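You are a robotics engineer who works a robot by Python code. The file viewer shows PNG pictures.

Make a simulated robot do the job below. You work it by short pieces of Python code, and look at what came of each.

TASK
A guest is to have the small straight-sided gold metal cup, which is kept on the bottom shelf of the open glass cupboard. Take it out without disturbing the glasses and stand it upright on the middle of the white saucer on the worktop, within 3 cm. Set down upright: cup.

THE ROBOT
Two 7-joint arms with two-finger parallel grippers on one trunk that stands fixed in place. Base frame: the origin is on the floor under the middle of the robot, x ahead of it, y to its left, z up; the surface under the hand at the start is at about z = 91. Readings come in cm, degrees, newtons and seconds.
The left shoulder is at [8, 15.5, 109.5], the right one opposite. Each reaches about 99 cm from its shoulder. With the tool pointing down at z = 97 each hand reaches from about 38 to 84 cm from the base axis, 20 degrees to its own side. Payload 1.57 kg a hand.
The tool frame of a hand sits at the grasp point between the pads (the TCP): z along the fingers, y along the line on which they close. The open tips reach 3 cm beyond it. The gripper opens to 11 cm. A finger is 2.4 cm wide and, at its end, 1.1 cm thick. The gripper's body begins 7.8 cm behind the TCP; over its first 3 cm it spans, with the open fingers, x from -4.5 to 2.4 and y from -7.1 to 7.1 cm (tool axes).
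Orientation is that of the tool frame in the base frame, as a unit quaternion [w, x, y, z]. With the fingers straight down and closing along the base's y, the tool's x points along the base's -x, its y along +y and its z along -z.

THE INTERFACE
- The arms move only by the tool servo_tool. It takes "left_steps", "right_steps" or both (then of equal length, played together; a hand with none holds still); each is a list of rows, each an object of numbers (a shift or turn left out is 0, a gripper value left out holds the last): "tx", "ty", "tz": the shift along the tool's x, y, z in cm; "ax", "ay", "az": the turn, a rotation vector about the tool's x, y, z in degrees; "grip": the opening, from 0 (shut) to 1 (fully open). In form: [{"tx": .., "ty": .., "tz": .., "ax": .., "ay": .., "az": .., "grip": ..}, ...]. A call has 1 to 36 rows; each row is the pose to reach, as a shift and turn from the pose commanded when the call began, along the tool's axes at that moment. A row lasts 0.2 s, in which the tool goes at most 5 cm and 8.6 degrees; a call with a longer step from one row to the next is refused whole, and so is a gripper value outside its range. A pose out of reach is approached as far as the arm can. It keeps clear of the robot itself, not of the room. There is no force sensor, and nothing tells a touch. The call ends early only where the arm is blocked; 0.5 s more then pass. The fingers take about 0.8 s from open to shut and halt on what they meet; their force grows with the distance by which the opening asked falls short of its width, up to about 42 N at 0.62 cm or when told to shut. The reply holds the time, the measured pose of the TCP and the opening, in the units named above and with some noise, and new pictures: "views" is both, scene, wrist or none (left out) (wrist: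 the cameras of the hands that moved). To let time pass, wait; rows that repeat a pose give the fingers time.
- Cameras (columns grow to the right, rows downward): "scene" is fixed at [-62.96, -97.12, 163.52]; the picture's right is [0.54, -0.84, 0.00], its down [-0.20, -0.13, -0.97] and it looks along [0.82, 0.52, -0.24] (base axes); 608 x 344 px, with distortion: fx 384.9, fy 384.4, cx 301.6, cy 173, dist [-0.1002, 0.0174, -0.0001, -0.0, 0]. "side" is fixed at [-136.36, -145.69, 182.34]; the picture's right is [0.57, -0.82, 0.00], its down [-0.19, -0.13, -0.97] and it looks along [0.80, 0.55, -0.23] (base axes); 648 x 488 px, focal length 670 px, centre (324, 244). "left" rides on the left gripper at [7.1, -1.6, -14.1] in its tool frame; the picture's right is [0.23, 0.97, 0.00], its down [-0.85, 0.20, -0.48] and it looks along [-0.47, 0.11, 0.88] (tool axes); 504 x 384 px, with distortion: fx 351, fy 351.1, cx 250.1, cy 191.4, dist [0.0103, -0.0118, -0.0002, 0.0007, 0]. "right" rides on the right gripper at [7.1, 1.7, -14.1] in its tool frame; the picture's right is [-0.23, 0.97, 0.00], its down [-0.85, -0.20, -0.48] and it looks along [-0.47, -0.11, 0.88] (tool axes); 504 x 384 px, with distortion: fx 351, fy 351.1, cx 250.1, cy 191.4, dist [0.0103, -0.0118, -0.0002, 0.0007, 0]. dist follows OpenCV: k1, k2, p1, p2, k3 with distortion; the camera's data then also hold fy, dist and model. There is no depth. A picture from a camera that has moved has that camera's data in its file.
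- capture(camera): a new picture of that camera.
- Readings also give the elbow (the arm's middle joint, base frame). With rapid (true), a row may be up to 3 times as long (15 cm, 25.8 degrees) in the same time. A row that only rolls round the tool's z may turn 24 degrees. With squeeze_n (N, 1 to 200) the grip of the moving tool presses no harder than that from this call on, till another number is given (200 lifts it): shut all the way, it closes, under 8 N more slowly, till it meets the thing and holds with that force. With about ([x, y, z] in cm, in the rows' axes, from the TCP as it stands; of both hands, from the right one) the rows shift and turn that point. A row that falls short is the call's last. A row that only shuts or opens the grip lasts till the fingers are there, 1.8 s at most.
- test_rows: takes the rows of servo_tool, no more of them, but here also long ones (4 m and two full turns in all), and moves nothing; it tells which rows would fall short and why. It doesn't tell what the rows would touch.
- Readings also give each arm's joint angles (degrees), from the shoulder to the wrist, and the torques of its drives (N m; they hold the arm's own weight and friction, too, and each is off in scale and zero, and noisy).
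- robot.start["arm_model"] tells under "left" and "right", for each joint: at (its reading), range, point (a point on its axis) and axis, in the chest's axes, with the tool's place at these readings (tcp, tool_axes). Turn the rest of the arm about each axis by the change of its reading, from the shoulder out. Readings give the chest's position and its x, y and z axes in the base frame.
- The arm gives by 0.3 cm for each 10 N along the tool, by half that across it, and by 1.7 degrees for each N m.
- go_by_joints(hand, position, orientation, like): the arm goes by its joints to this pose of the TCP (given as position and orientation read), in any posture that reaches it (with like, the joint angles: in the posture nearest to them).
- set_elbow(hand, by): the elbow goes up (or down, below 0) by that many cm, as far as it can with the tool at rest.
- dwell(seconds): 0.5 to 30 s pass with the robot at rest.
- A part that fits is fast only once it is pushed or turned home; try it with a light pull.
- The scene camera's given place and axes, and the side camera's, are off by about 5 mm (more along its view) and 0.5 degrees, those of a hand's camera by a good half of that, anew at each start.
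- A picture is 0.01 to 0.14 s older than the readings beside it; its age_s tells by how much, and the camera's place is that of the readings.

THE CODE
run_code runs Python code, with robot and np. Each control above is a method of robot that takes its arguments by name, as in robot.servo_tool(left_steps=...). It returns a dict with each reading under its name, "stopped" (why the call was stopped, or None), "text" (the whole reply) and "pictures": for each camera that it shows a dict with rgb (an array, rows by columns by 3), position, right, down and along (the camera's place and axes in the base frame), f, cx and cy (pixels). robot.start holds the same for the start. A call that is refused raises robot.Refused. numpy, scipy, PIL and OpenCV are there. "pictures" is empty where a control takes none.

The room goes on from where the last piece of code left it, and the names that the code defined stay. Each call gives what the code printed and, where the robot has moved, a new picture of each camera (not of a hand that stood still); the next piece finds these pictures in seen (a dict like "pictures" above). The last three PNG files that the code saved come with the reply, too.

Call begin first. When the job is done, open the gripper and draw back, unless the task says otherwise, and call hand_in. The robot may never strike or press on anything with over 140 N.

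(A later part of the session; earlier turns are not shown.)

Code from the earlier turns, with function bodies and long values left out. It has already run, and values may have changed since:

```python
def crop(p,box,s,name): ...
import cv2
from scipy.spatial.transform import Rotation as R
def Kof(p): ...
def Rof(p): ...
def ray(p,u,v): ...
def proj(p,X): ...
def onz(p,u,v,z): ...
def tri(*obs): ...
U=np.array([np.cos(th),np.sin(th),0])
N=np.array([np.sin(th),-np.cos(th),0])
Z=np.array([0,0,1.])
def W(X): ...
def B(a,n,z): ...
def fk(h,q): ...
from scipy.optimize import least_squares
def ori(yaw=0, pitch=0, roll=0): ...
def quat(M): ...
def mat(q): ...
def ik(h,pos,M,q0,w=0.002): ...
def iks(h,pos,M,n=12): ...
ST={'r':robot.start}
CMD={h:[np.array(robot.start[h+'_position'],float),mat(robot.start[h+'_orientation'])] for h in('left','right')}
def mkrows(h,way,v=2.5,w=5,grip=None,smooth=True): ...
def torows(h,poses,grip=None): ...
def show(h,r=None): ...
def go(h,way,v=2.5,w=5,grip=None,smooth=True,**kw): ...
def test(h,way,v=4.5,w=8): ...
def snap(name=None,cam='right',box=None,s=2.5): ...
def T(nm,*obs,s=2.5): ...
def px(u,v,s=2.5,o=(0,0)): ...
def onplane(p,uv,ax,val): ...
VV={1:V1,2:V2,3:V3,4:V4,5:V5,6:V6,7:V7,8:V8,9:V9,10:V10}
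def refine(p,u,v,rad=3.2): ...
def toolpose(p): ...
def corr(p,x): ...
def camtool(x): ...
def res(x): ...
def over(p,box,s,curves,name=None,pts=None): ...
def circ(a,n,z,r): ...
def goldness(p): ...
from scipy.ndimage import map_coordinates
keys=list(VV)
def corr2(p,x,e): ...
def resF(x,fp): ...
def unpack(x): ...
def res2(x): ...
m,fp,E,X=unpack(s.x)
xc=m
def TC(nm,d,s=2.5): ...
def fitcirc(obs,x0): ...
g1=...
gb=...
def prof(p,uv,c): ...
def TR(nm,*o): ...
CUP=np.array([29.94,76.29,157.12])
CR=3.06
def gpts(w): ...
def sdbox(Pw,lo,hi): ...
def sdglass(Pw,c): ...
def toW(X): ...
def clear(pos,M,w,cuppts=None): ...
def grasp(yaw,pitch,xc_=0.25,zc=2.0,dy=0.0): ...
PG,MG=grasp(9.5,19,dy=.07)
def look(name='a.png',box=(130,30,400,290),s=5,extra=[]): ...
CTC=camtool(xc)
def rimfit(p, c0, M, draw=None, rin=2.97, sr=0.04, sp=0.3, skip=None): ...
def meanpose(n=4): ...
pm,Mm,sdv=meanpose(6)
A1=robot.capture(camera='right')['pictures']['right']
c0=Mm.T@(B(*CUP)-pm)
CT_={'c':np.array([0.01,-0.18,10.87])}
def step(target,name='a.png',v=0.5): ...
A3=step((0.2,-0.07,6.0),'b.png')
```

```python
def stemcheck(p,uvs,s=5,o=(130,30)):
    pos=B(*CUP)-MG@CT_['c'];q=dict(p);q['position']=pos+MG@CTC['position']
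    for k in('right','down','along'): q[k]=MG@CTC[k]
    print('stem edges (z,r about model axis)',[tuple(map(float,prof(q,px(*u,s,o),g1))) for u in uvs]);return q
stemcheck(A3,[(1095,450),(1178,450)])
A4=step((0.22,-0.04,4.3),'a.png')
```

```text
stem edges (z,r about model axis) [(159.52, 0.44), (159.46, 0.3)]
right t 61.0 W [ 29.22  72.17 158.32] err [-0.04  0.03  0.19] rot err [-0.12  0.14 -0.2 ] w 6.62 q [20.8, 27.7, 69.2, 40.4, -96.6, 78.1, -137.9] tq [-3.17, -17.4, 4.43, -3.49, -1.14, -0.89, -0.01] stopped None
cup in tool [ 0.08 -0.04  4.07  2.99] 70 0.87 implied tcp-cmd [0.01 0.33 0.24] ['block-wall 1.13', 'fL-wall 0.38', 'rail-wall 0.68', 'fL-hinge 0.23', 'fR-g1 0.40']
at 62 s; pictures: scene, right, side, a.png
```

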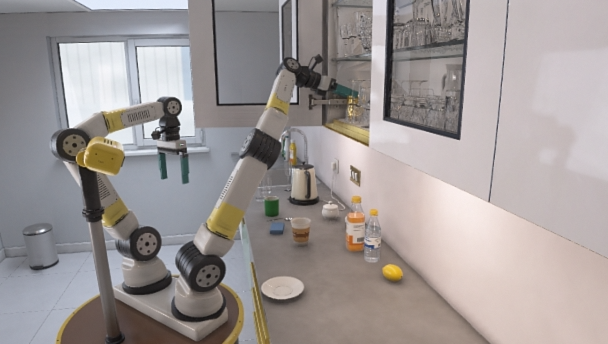

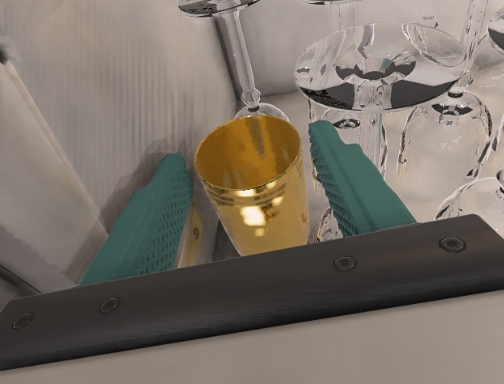

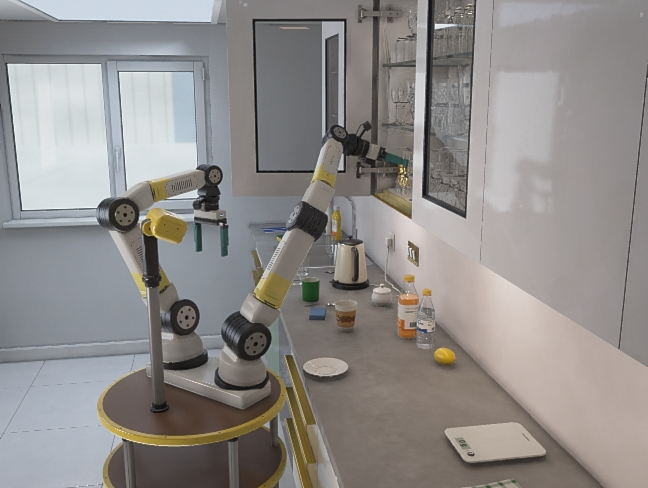

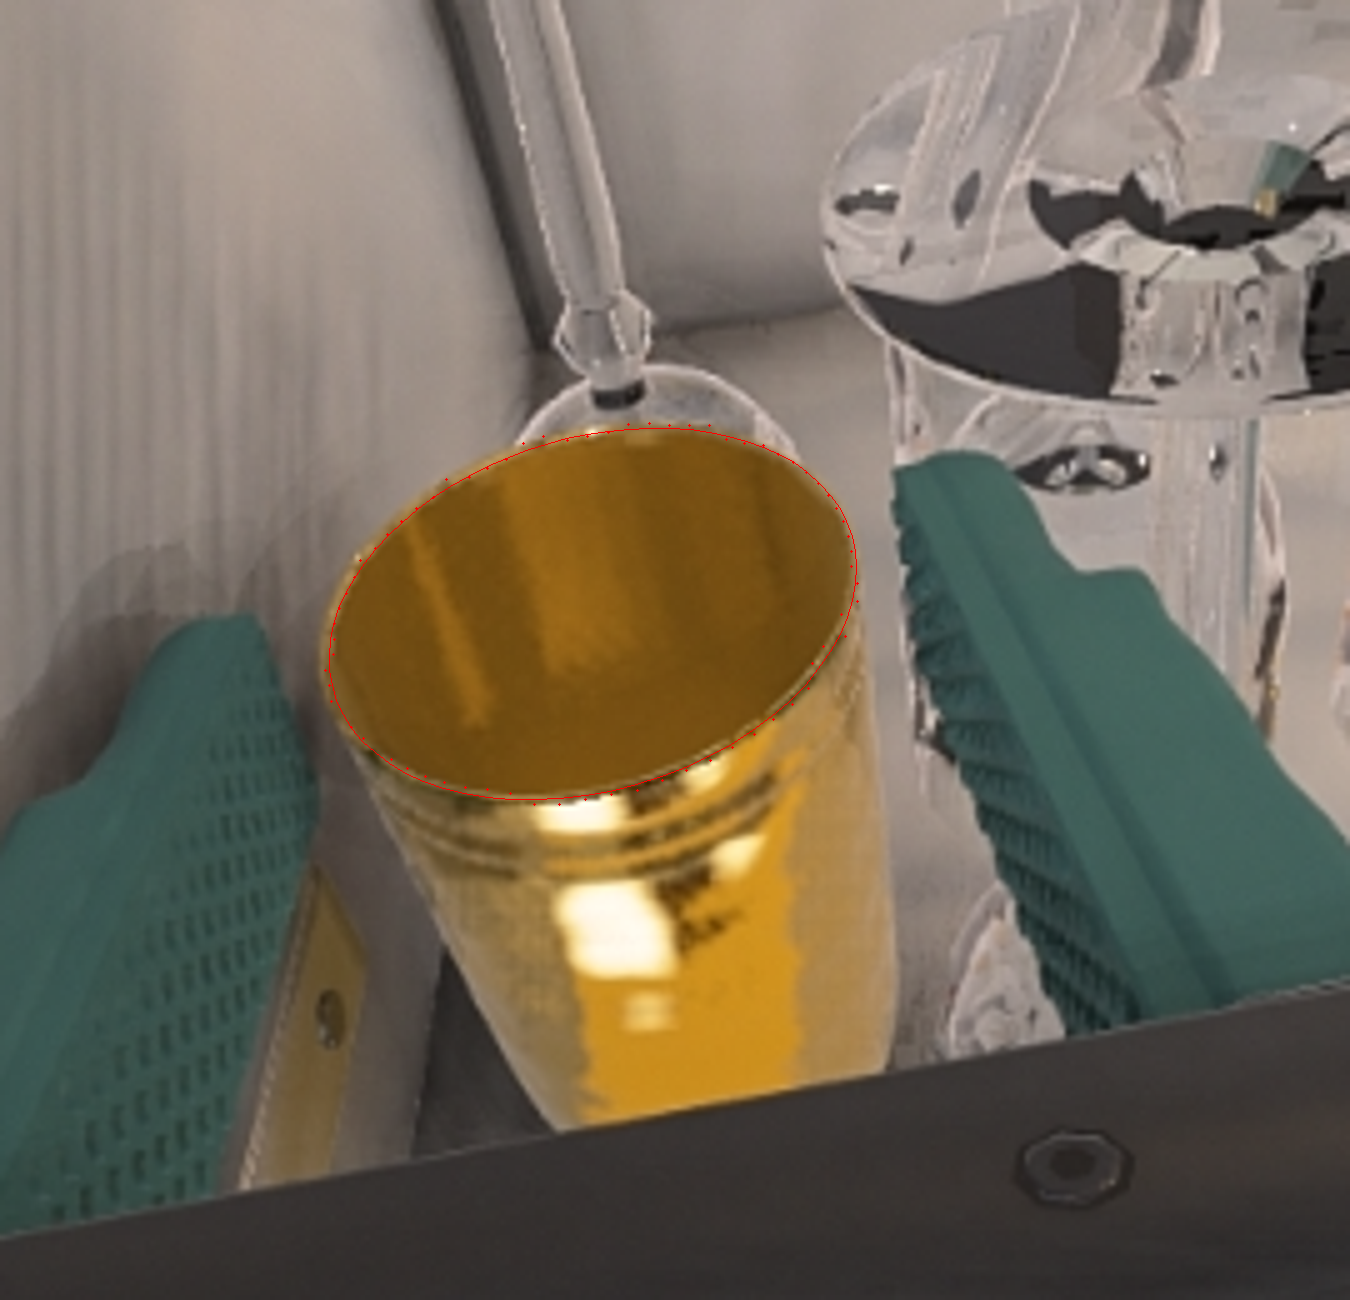

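```python
CT_['c']=np.array([0.18,-0.04,4.25])
A5=step((0.18,-0.04,3.1),'a.png',v=0.3)
crop(A5,(0,0,504,384),2.5,'b.png')
```

```text
right t 63.0 W [ 29.34  73.42 157.86] err [-0.09  0.2   0.11] rot err [-0.21  0.17 -0.27] w 6.62 q [20.0, 28.9, 68.4, 38.8, -96.9, 77.2, -138.7] tq [-3.34, -18.33, 4.1, -3.53, -1.14, -0.86, 0.04] stopped None
cup in tool [ 0.09 -0.02  3.02  2.99] 66 0.91 implied tcp-cmd [0.01 0.23 0.26] ['block-wall 0.94', 'fL-wall 0.20', 'rail-wall 0.50', 'block-hinge 1.09', 'fL-hinge 0.09', 'fR-g1 0.26']
at 64 s; pictures: scene, right, side, a.png, b.png
```

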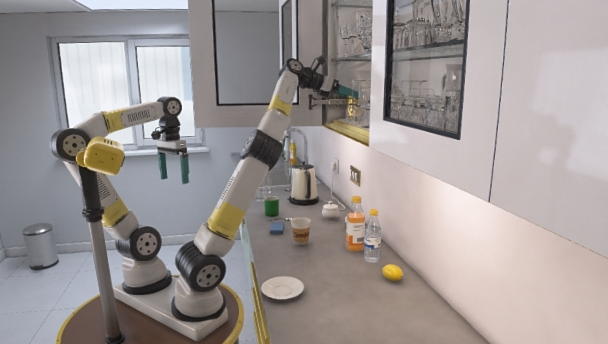

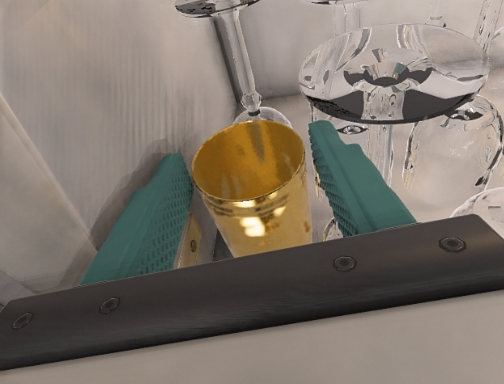

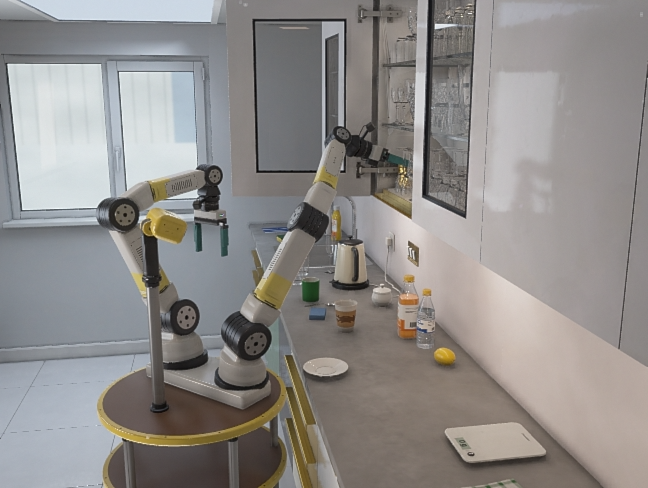

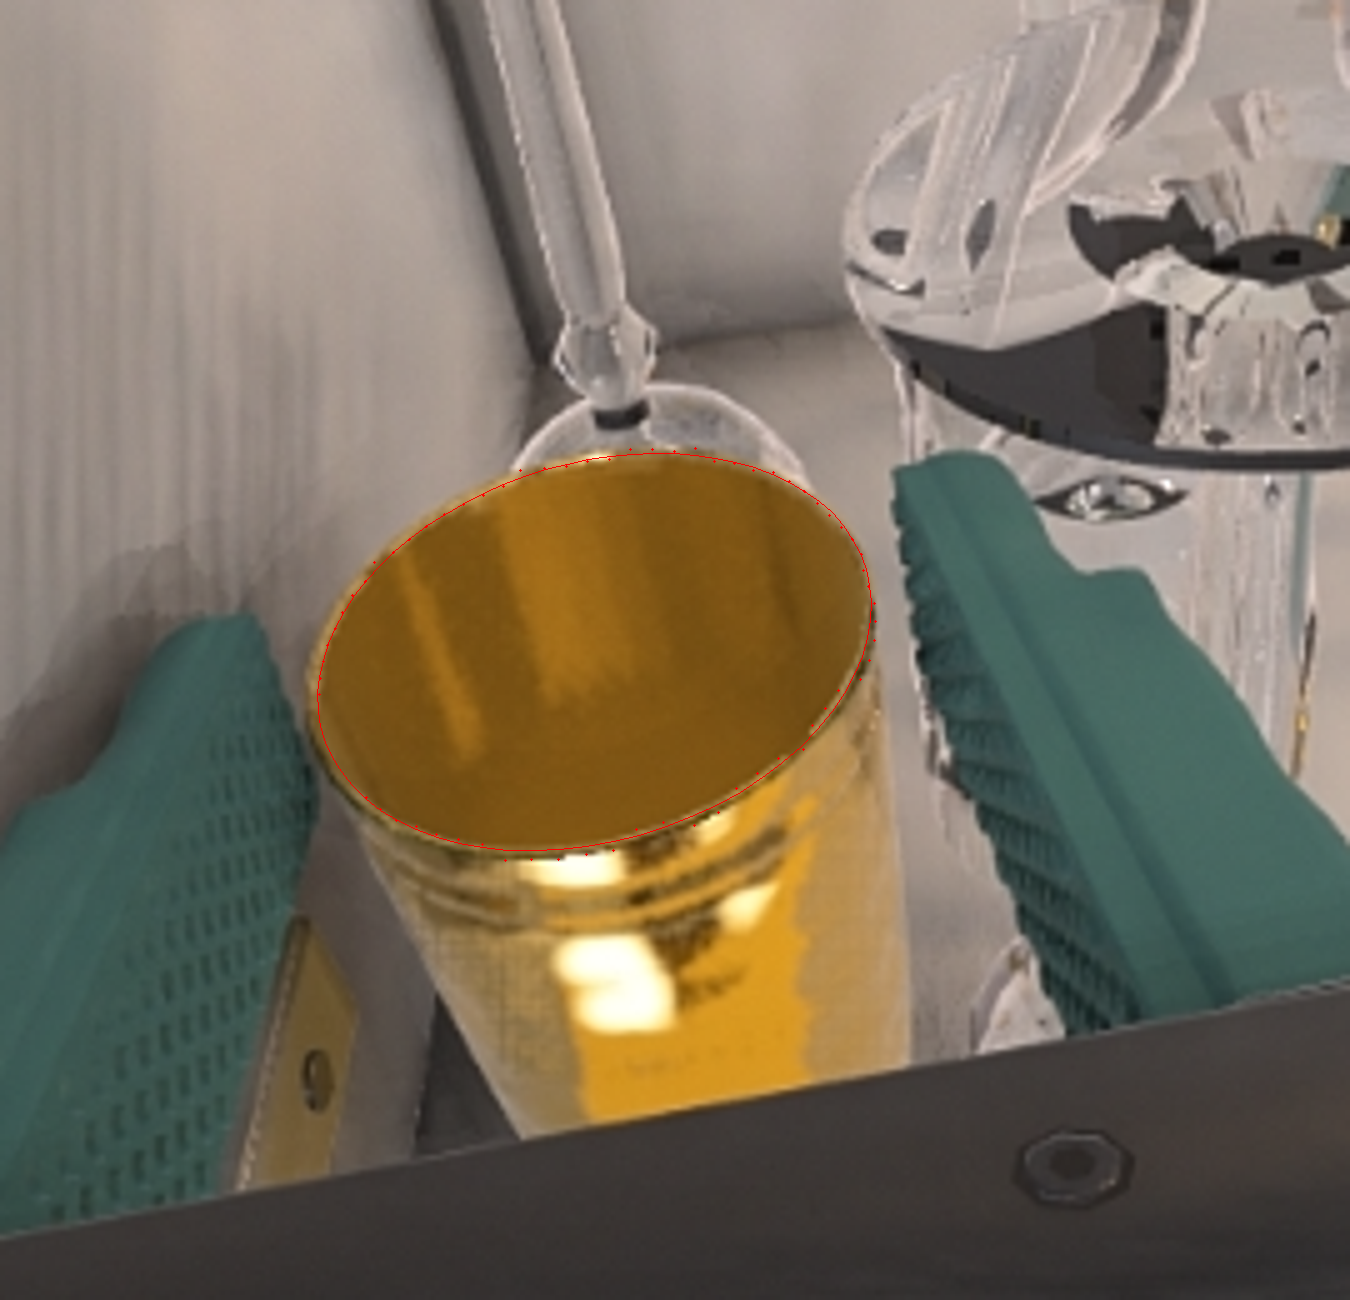

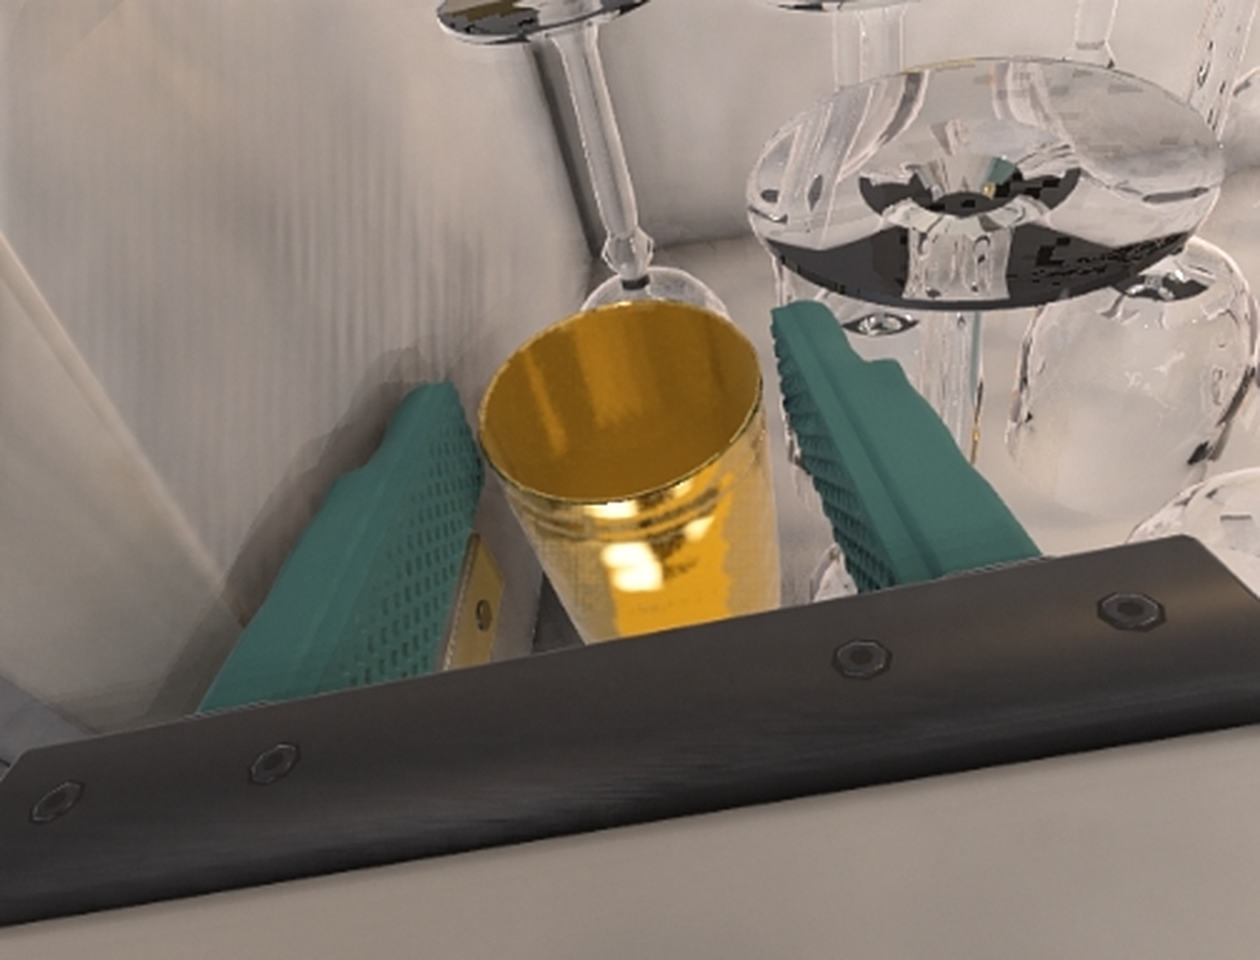

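```python
CT_['c']=np.array([0.15,-0.02,3.08])
A6=step((0.22,-0.02,2.05),'a.png',v=0.25)
crop(A6,(0,0,504,384),2.5,'b.png')
```

```text
right t 65.1 W [ 29.36  74.24 157.5 ] err [-0.24  0.09  0.15] rot err [-0.24  0.08 -0.29] w 6.62 q [19.9, 29.6, 68.0, 38.0, -97.0, 76.5, -139.0] tq [-2.83, -18.43, 4.23, -3.36, -1.03, -0.92, 0.01] stopped None
cup in tool [ 0.23 -0.05  2.02  2.99] 63 0.85 implied tcp-cmd [-0.03  0.18  0.21] ['block-wall 0.83', 'fL-wall 0.08', 'rail-wall 0.38', 'block-hinge 0.64', 'fL-hinge 0.12', 'fR-g1 0.23']
at 66 s; pictures: scene, right, side, a.png, b.png
```

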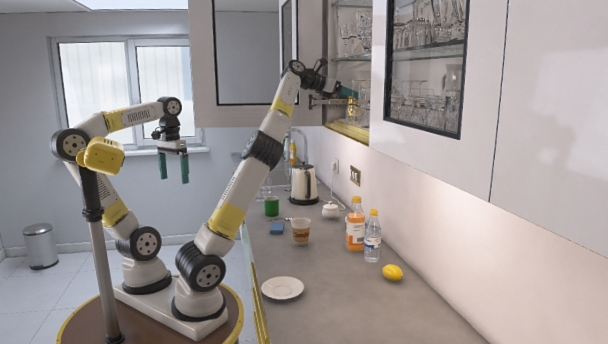

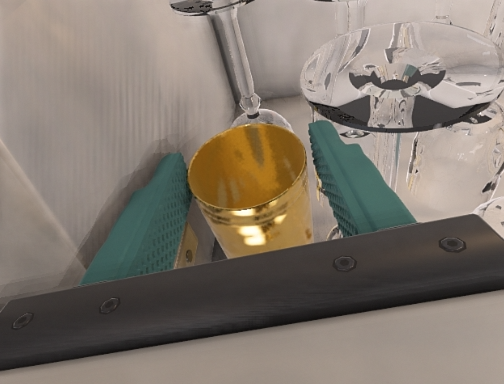

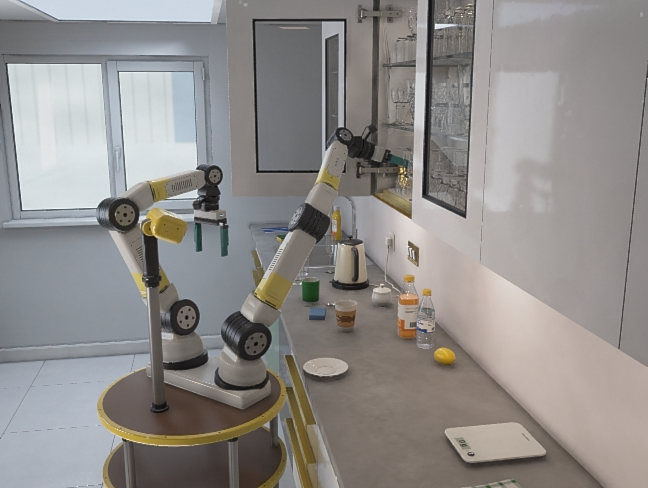

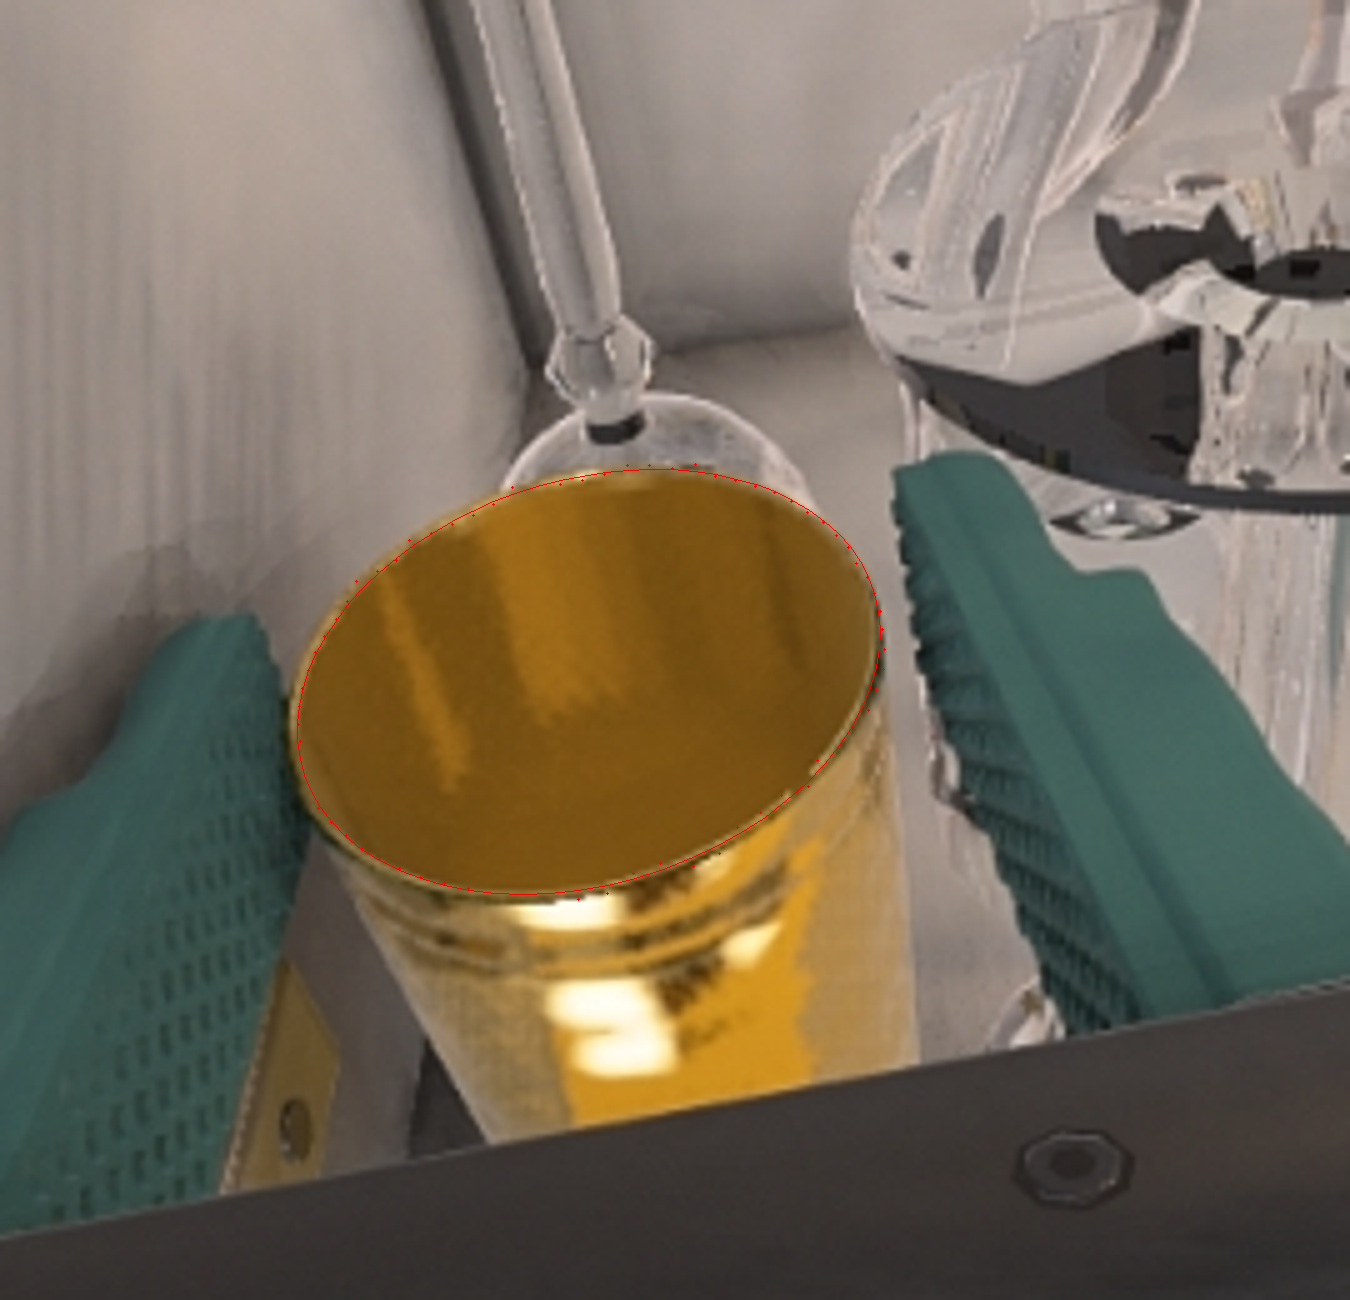

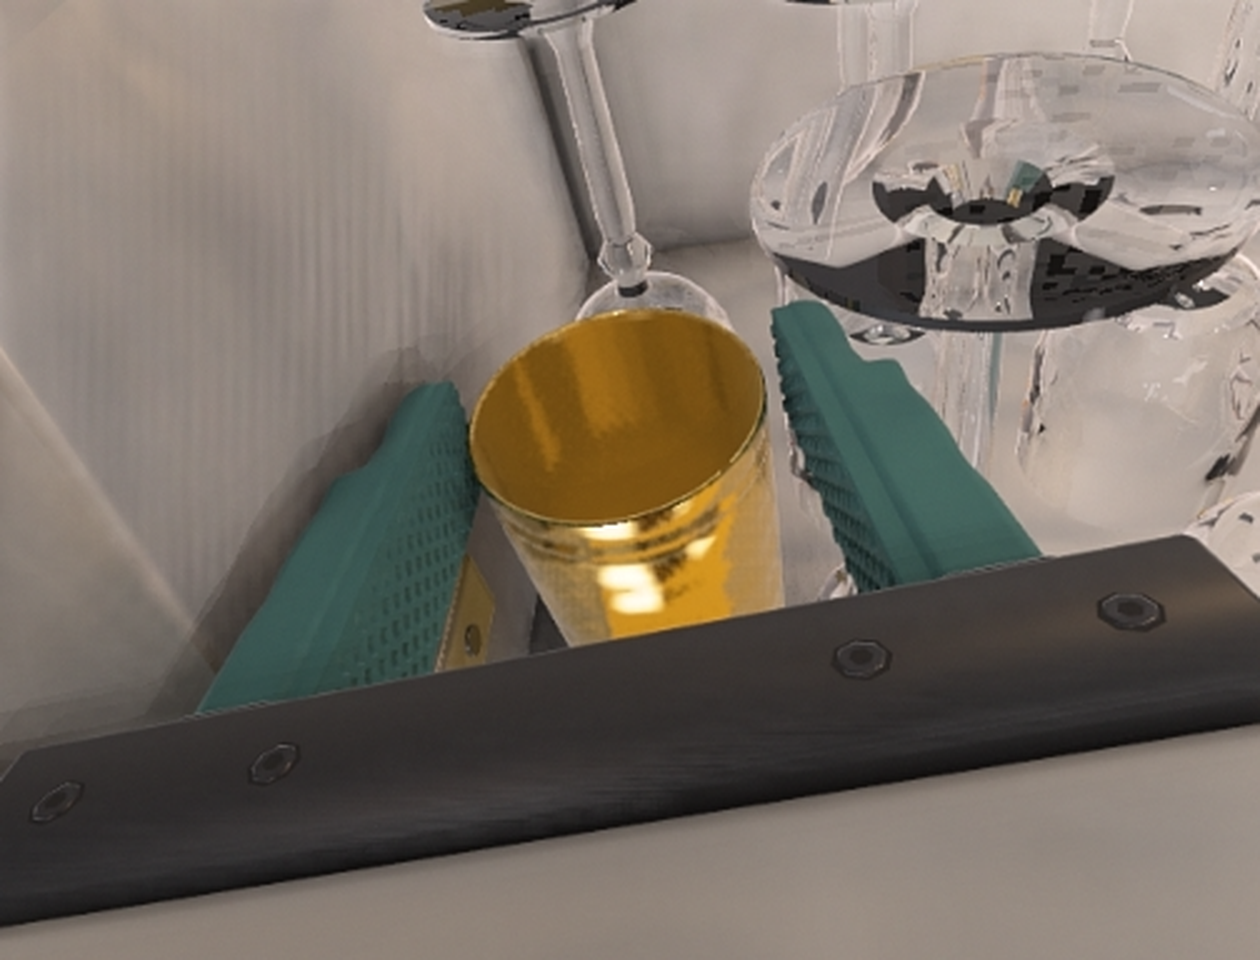

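```python
r=robot.servo_tool(right_steps=[{'grip':0.0}]*5,squeeze_n=20);ST['r']=r;show('right')
robot.dwell(seconds=0.5)
A7=robot.capture(camera='right')['pictures']['right']
print(rimfit(A7,np.array([.23,0,2.02]),MG,'a.png',rin=2.985,sr=.02))
crop(A7,(0,0,504,384),2.5,'b.png')
# cup points in tool frame for clearance of the way out
PGa=B(*CUP)-MG@np.array([.23,-.03,2.02])
cw=np.vstack([circ(CUP[0],CUP[1],z,r_) for z,r_ in[(157.12,3.1),(156,3.1),(155,3.09),(154,3.06),(153,3.03),(152,3),(151,2.95),(150,2.92),(149,2.82),(148.4,2.7),(147.9,2.3)]])
CP=(cw-PGa)@MG
for d in[(0,0,0),(0,0,1),(-.06,-1,1.3),(-.15,-2,1.7),(-.18,-3,2),(-.18,-4,2.3),(-.18,-5,2.6),(-.3,-6,2.9),(-.6,-8,3.3),(-1.5,-10,3.5),(-3,-14,3.5)]:
    print(d,clear(PGa+B(*d),MG,6.15,CP))
```

```text
right t 67.8 W [ 29.42  74.23 157.52] err [-0.17  0.08  0.17] rot err [-0.03 -0.03 -0.01] w 5.83 q [19.4, 29.8, 67.8, 37.4, -97.0, 76.6, -139.2] tq [-3.13, -19.89, 4.31, -3.65, -1.29, -1.03, 0.0] stopped None
(array([0.22, 0.05, 2.17, 2.98]), 45, np.float64(0.6539792293838432))
(0, 0, 0) ['block-wall 0.81', 'fL-wall 0.29', 'rail-wall 0.36', 'block-hinge 0.64', 'cup-hinge 0.87', 'fL-hinge 0.33', 'cup-g1 1.08', 'fR-g1 0.49', 'cup-gb 0.53']
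(0, 0, 1) ['block-wall 0.81', 'fL-wall 0.29', 'rail-wall 0.36', 'cup-hinge 0.90', 'fL-hinge 0.80', 'cup-g1 1.12', 'fR-g1 0.45', 'cup-gb 0.57']
(-0.06, -1, 1.3) ['block-wall 0.87', 'fL-wall 0.35', 'rail-wall 0.42', 'cup-hinge 0.44', 'fL-hinge 0.73', 'cup-g1 0.73', 'fR-g1 0.56']
(-0.15, -2, 1.7) ['block-wall 0.96', 'fL-wall 0.44', 'rail-wall 0.51', 'cup-hinge 0.29', 'fL-hinge 0.95', 'cup-g1 0.44', 'fR-g1 0.78']
(-0.18, -3, 2) ['block-wall 0.99', 'fL-wall 0.47', 'rail-wall 0.54', 'cup-hinge 0.29', 'fL-hinge 0.84', 'cup-g1 0.36']
(-0.18, -4, 2.3) ['block-wall 0.99', 'fL-wall 0.47', 'rail-wall 0.54', 'cup-hinge 0.29', 'fL-hinge 0.73', 'cup-g1 0.53']
(-0.18, -5, 2.6) ['block-wall 0.99', 'fL-wall 0.47', 'rail-wall 0.54', 'cup-hinge 0.29', 'fL-hinge 0.77', 'cup-g1 0.82']
(-0.3, -6, 2.9) ['block-wall 1.11', 'fL-wall 0.59', 'rail-wall 0.66', 'cup-hinge 0.44', 'fL-hinge 1.09', 'cup-g1 1.13']
(-0.6, -8, 3.3) ['fL-wall 0.89', 'rail-wall 0.96', 'cup-hinge 0.74']
(-1.5, -10, 3.5) []
(-3, -14, 3.5) []
at 68 s; pictures: scene, right, side, a.png, b.png
```

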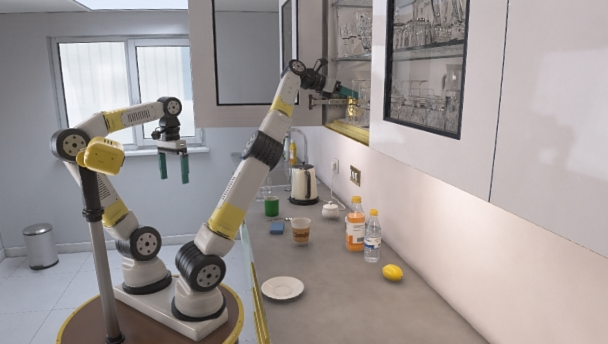

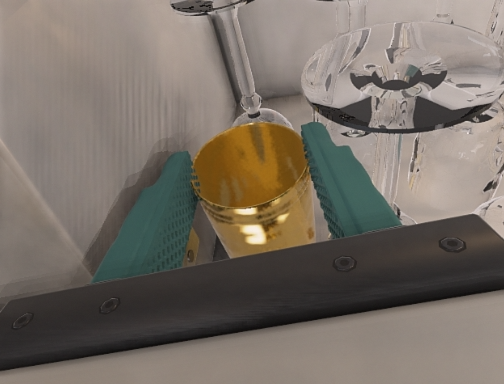

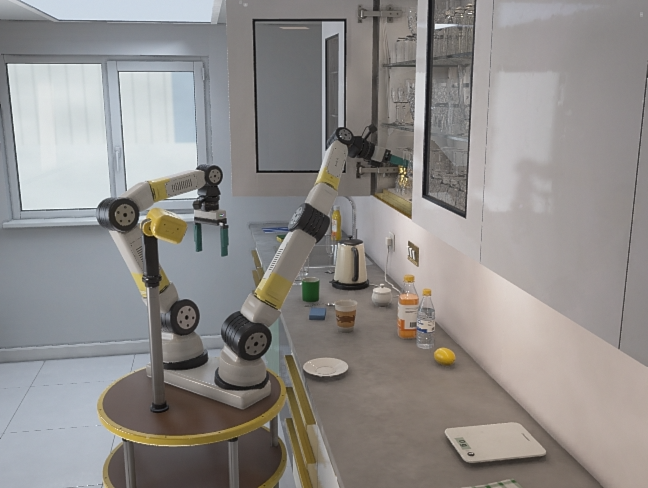

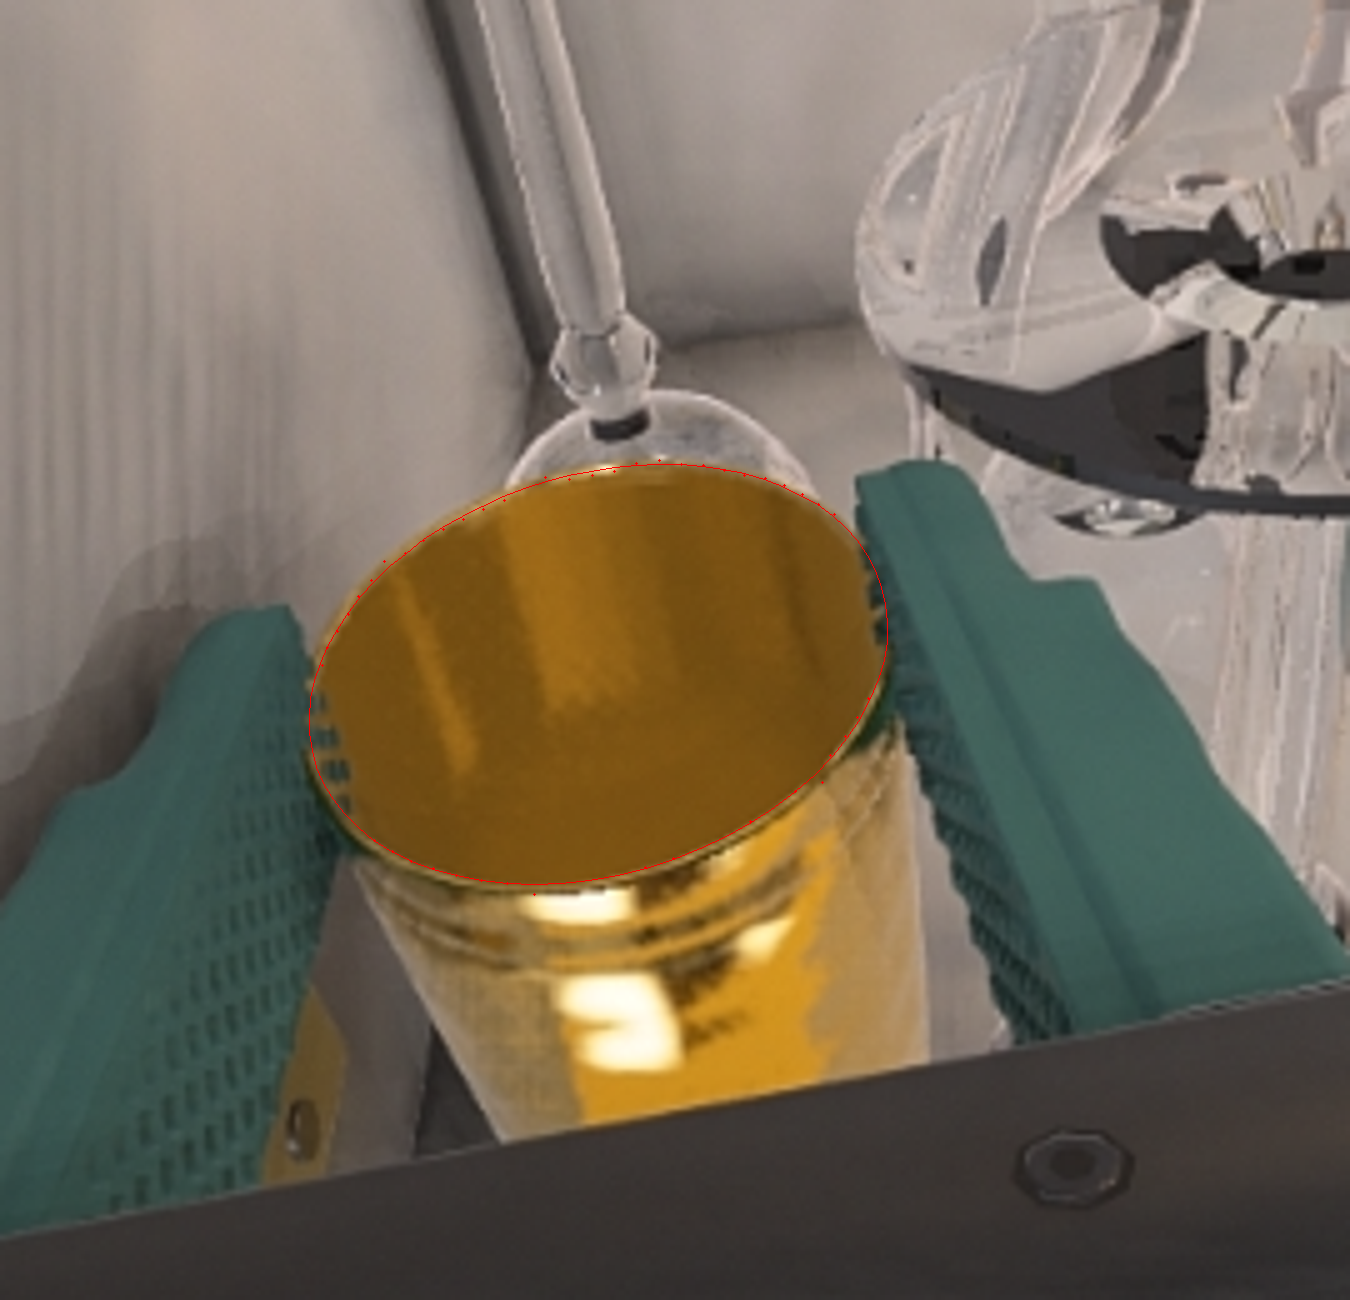

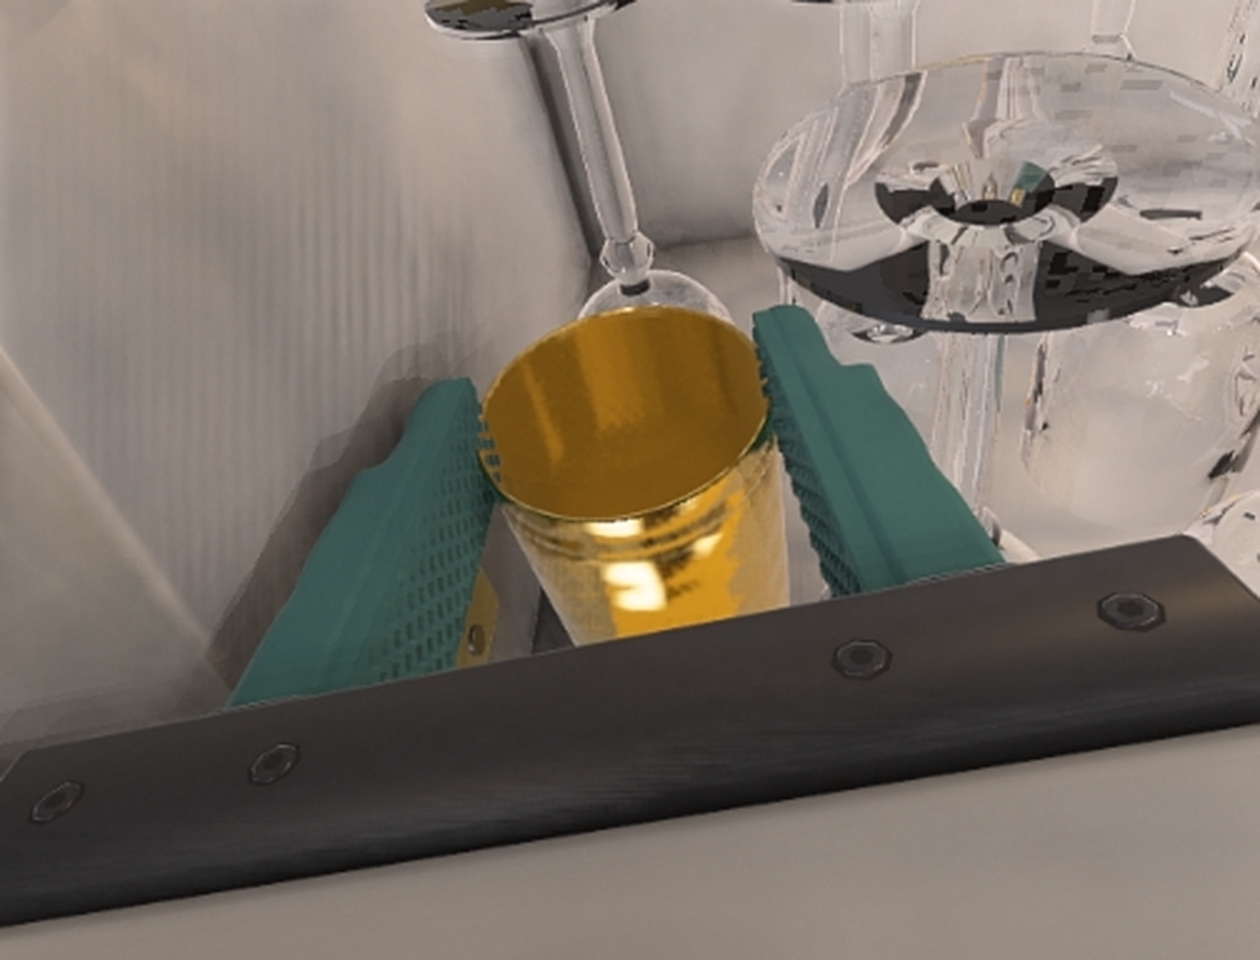

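```python
P0=CMD['right'][0].copy()
def outstep(ds,name,v=0.3):
    go('right',[(P0+B(*d),MG) for d in ds],v=v)
    p=robot.capture(camera='right')['pictures']['right']
    print(rimfit(p,np.array([.22,0.05,2.1]),MG,None,rin=2.985,sr=.02));crop(p,(0,0,504,384),2.5,name);return p
A8=outstep([(0,0,1)],'a.png')
A9=outstep([(-.06,-1.5,1.5)],'b.png')
crop(robot.capture(camera='scene')['pictures']['scene'],(290,50,400,150),9,'c.png')
```

```text
right t 69.5 W [ 29.54  74.27 158.38] err [-0.06  0.12  0.03] rot err [ 0.12 -0.04 -0.04] w 5.83 q [14.9, 31.1, 66.5, 31.3, -98.3, 77.3, -143.0] tq [-2.95, -19.76, 3.96, -2.63, -1.24, -1.1, 0.08] stopped None
(array([0.23, 0.06, 2.13, 2.98]), 46, np.float64(0.8041860097650022))
right t 71.5 W [ 29.4   72.87 159.12] err [-0.13  0.21  0.27] rot err [ 0.12 -0.04 -0.04] w 5.83 q [15.1, 29.6, 66.3, 33.3, -97.6, 78.4, -141.7] tq [-3.17, -19.07, 3.63, -3.14, -1.25, -1.06, 0.06] stopped None
(array([0.2 , 0.05, 2.19, 2.98]), 45, np.float64(0.713759958670626))
at 72 s; pictures: scene, right, side, a.png, b.png, c.png
```

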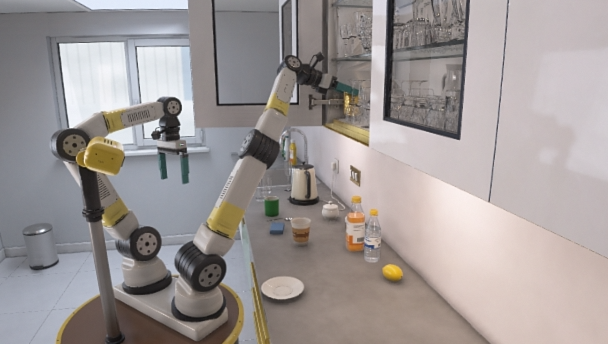

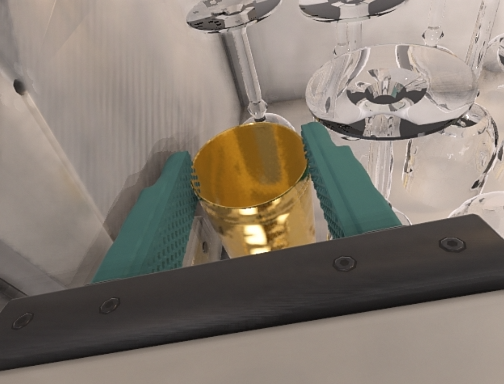

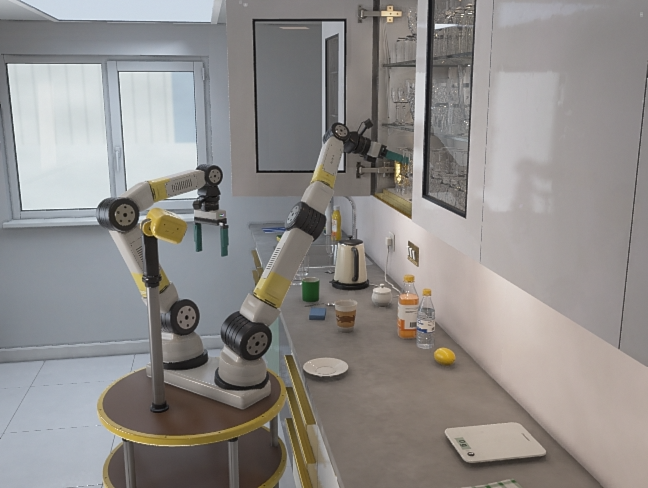

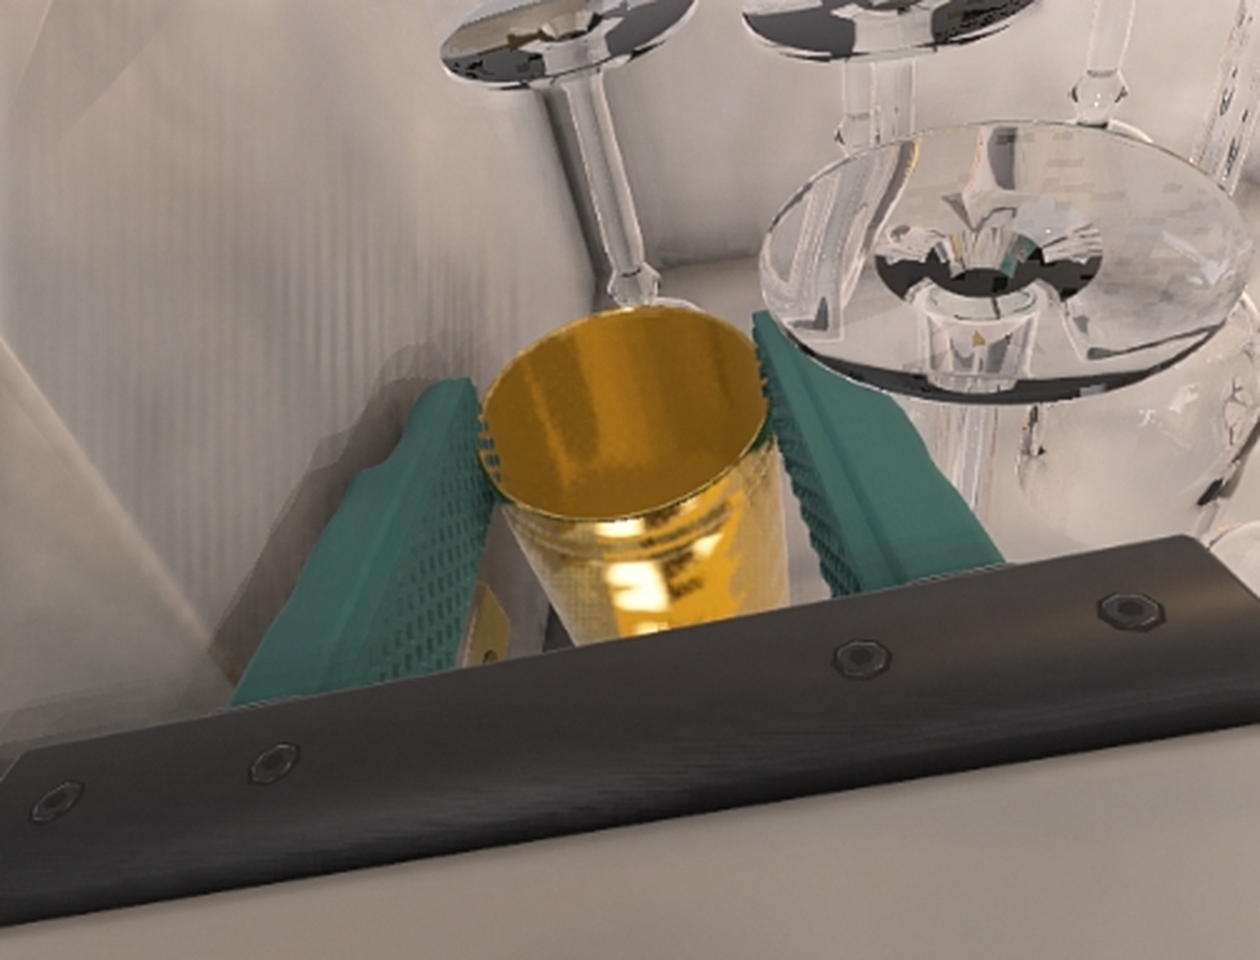

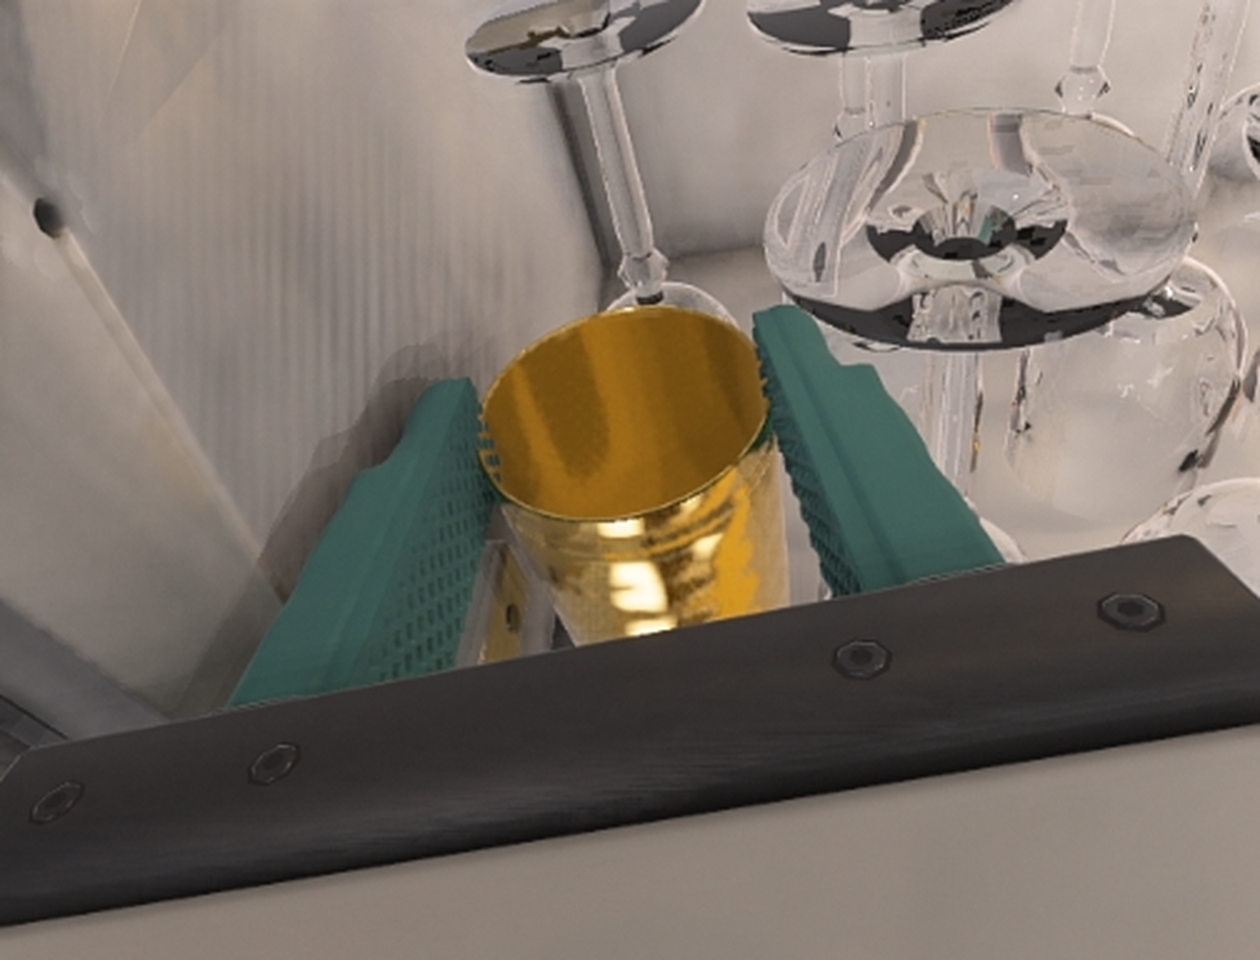

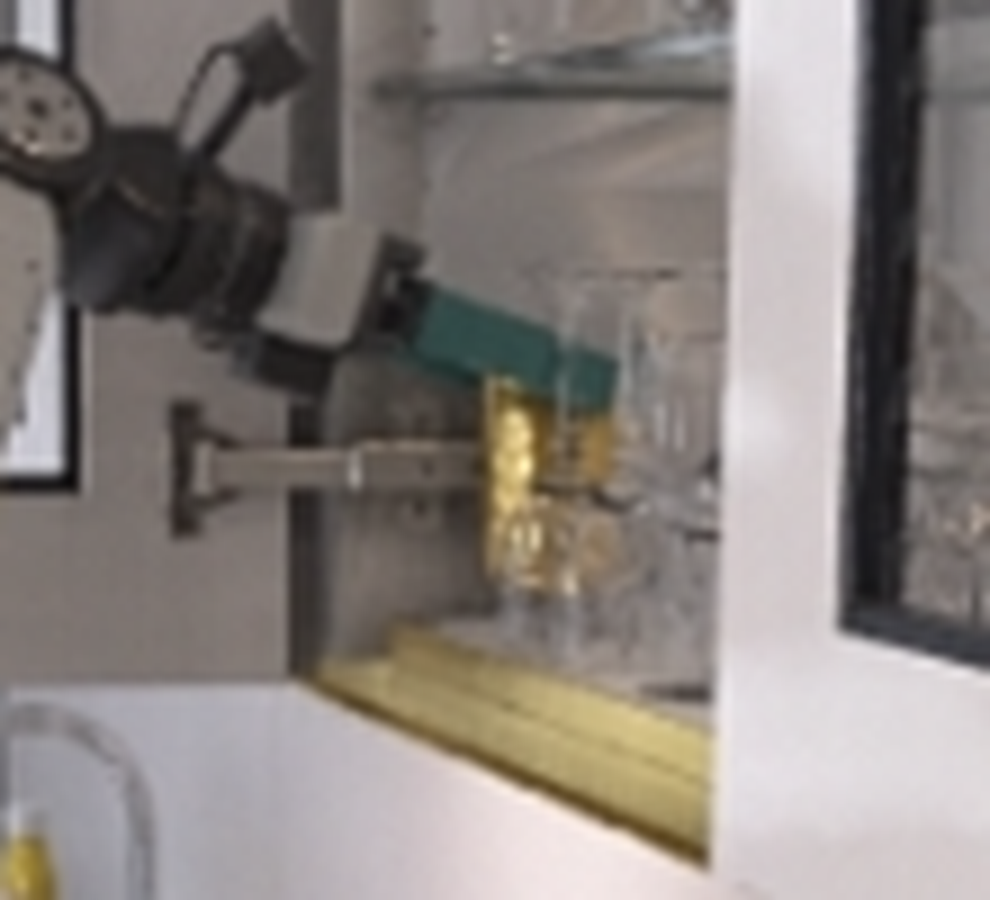

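```python
A10=outstep([(-.1,-3,2.2)],'a.png')
A11=outstep([(-.1,-5.5,2.9)],'b.png',v=0.4)
```

```text
right t 73.5 W [ 29.45  71.13 159.71] err [-0.04 -0.02  0.16] rot err [-0.03 -0.03 -0.01] w 5.83 q [15.3, 29.1, 69.7, 34.6, -100.2, 80.7, -141.1] tq [-3.41, -18.85, 3.76, -3.09, -1.28, -1.0, 0.0] stopped None
(array([0.21, 0.05, 2.16, 2.98]), 49, np.float64(0.8055100112199638))
right t 75.8 W [ 29.43  68.79 160.41] err [-0.06  0.14  0.16] rot err [-0.03 -0.03 -0.01] w 5.83 q [16.2, 26.6, 69.9, 38.2, -98.7, 82.4, -138.9] tq [-2.82, -18.06, 4.39, -3.38, -1.21, -1.03, 0.0] stopped None
(array([0.22, 0.06, 2.11, 2.98]), 50, np.float64(0.8961487783309215))
at 76 s; pictures: scene, right, side, a.png, b.png
```

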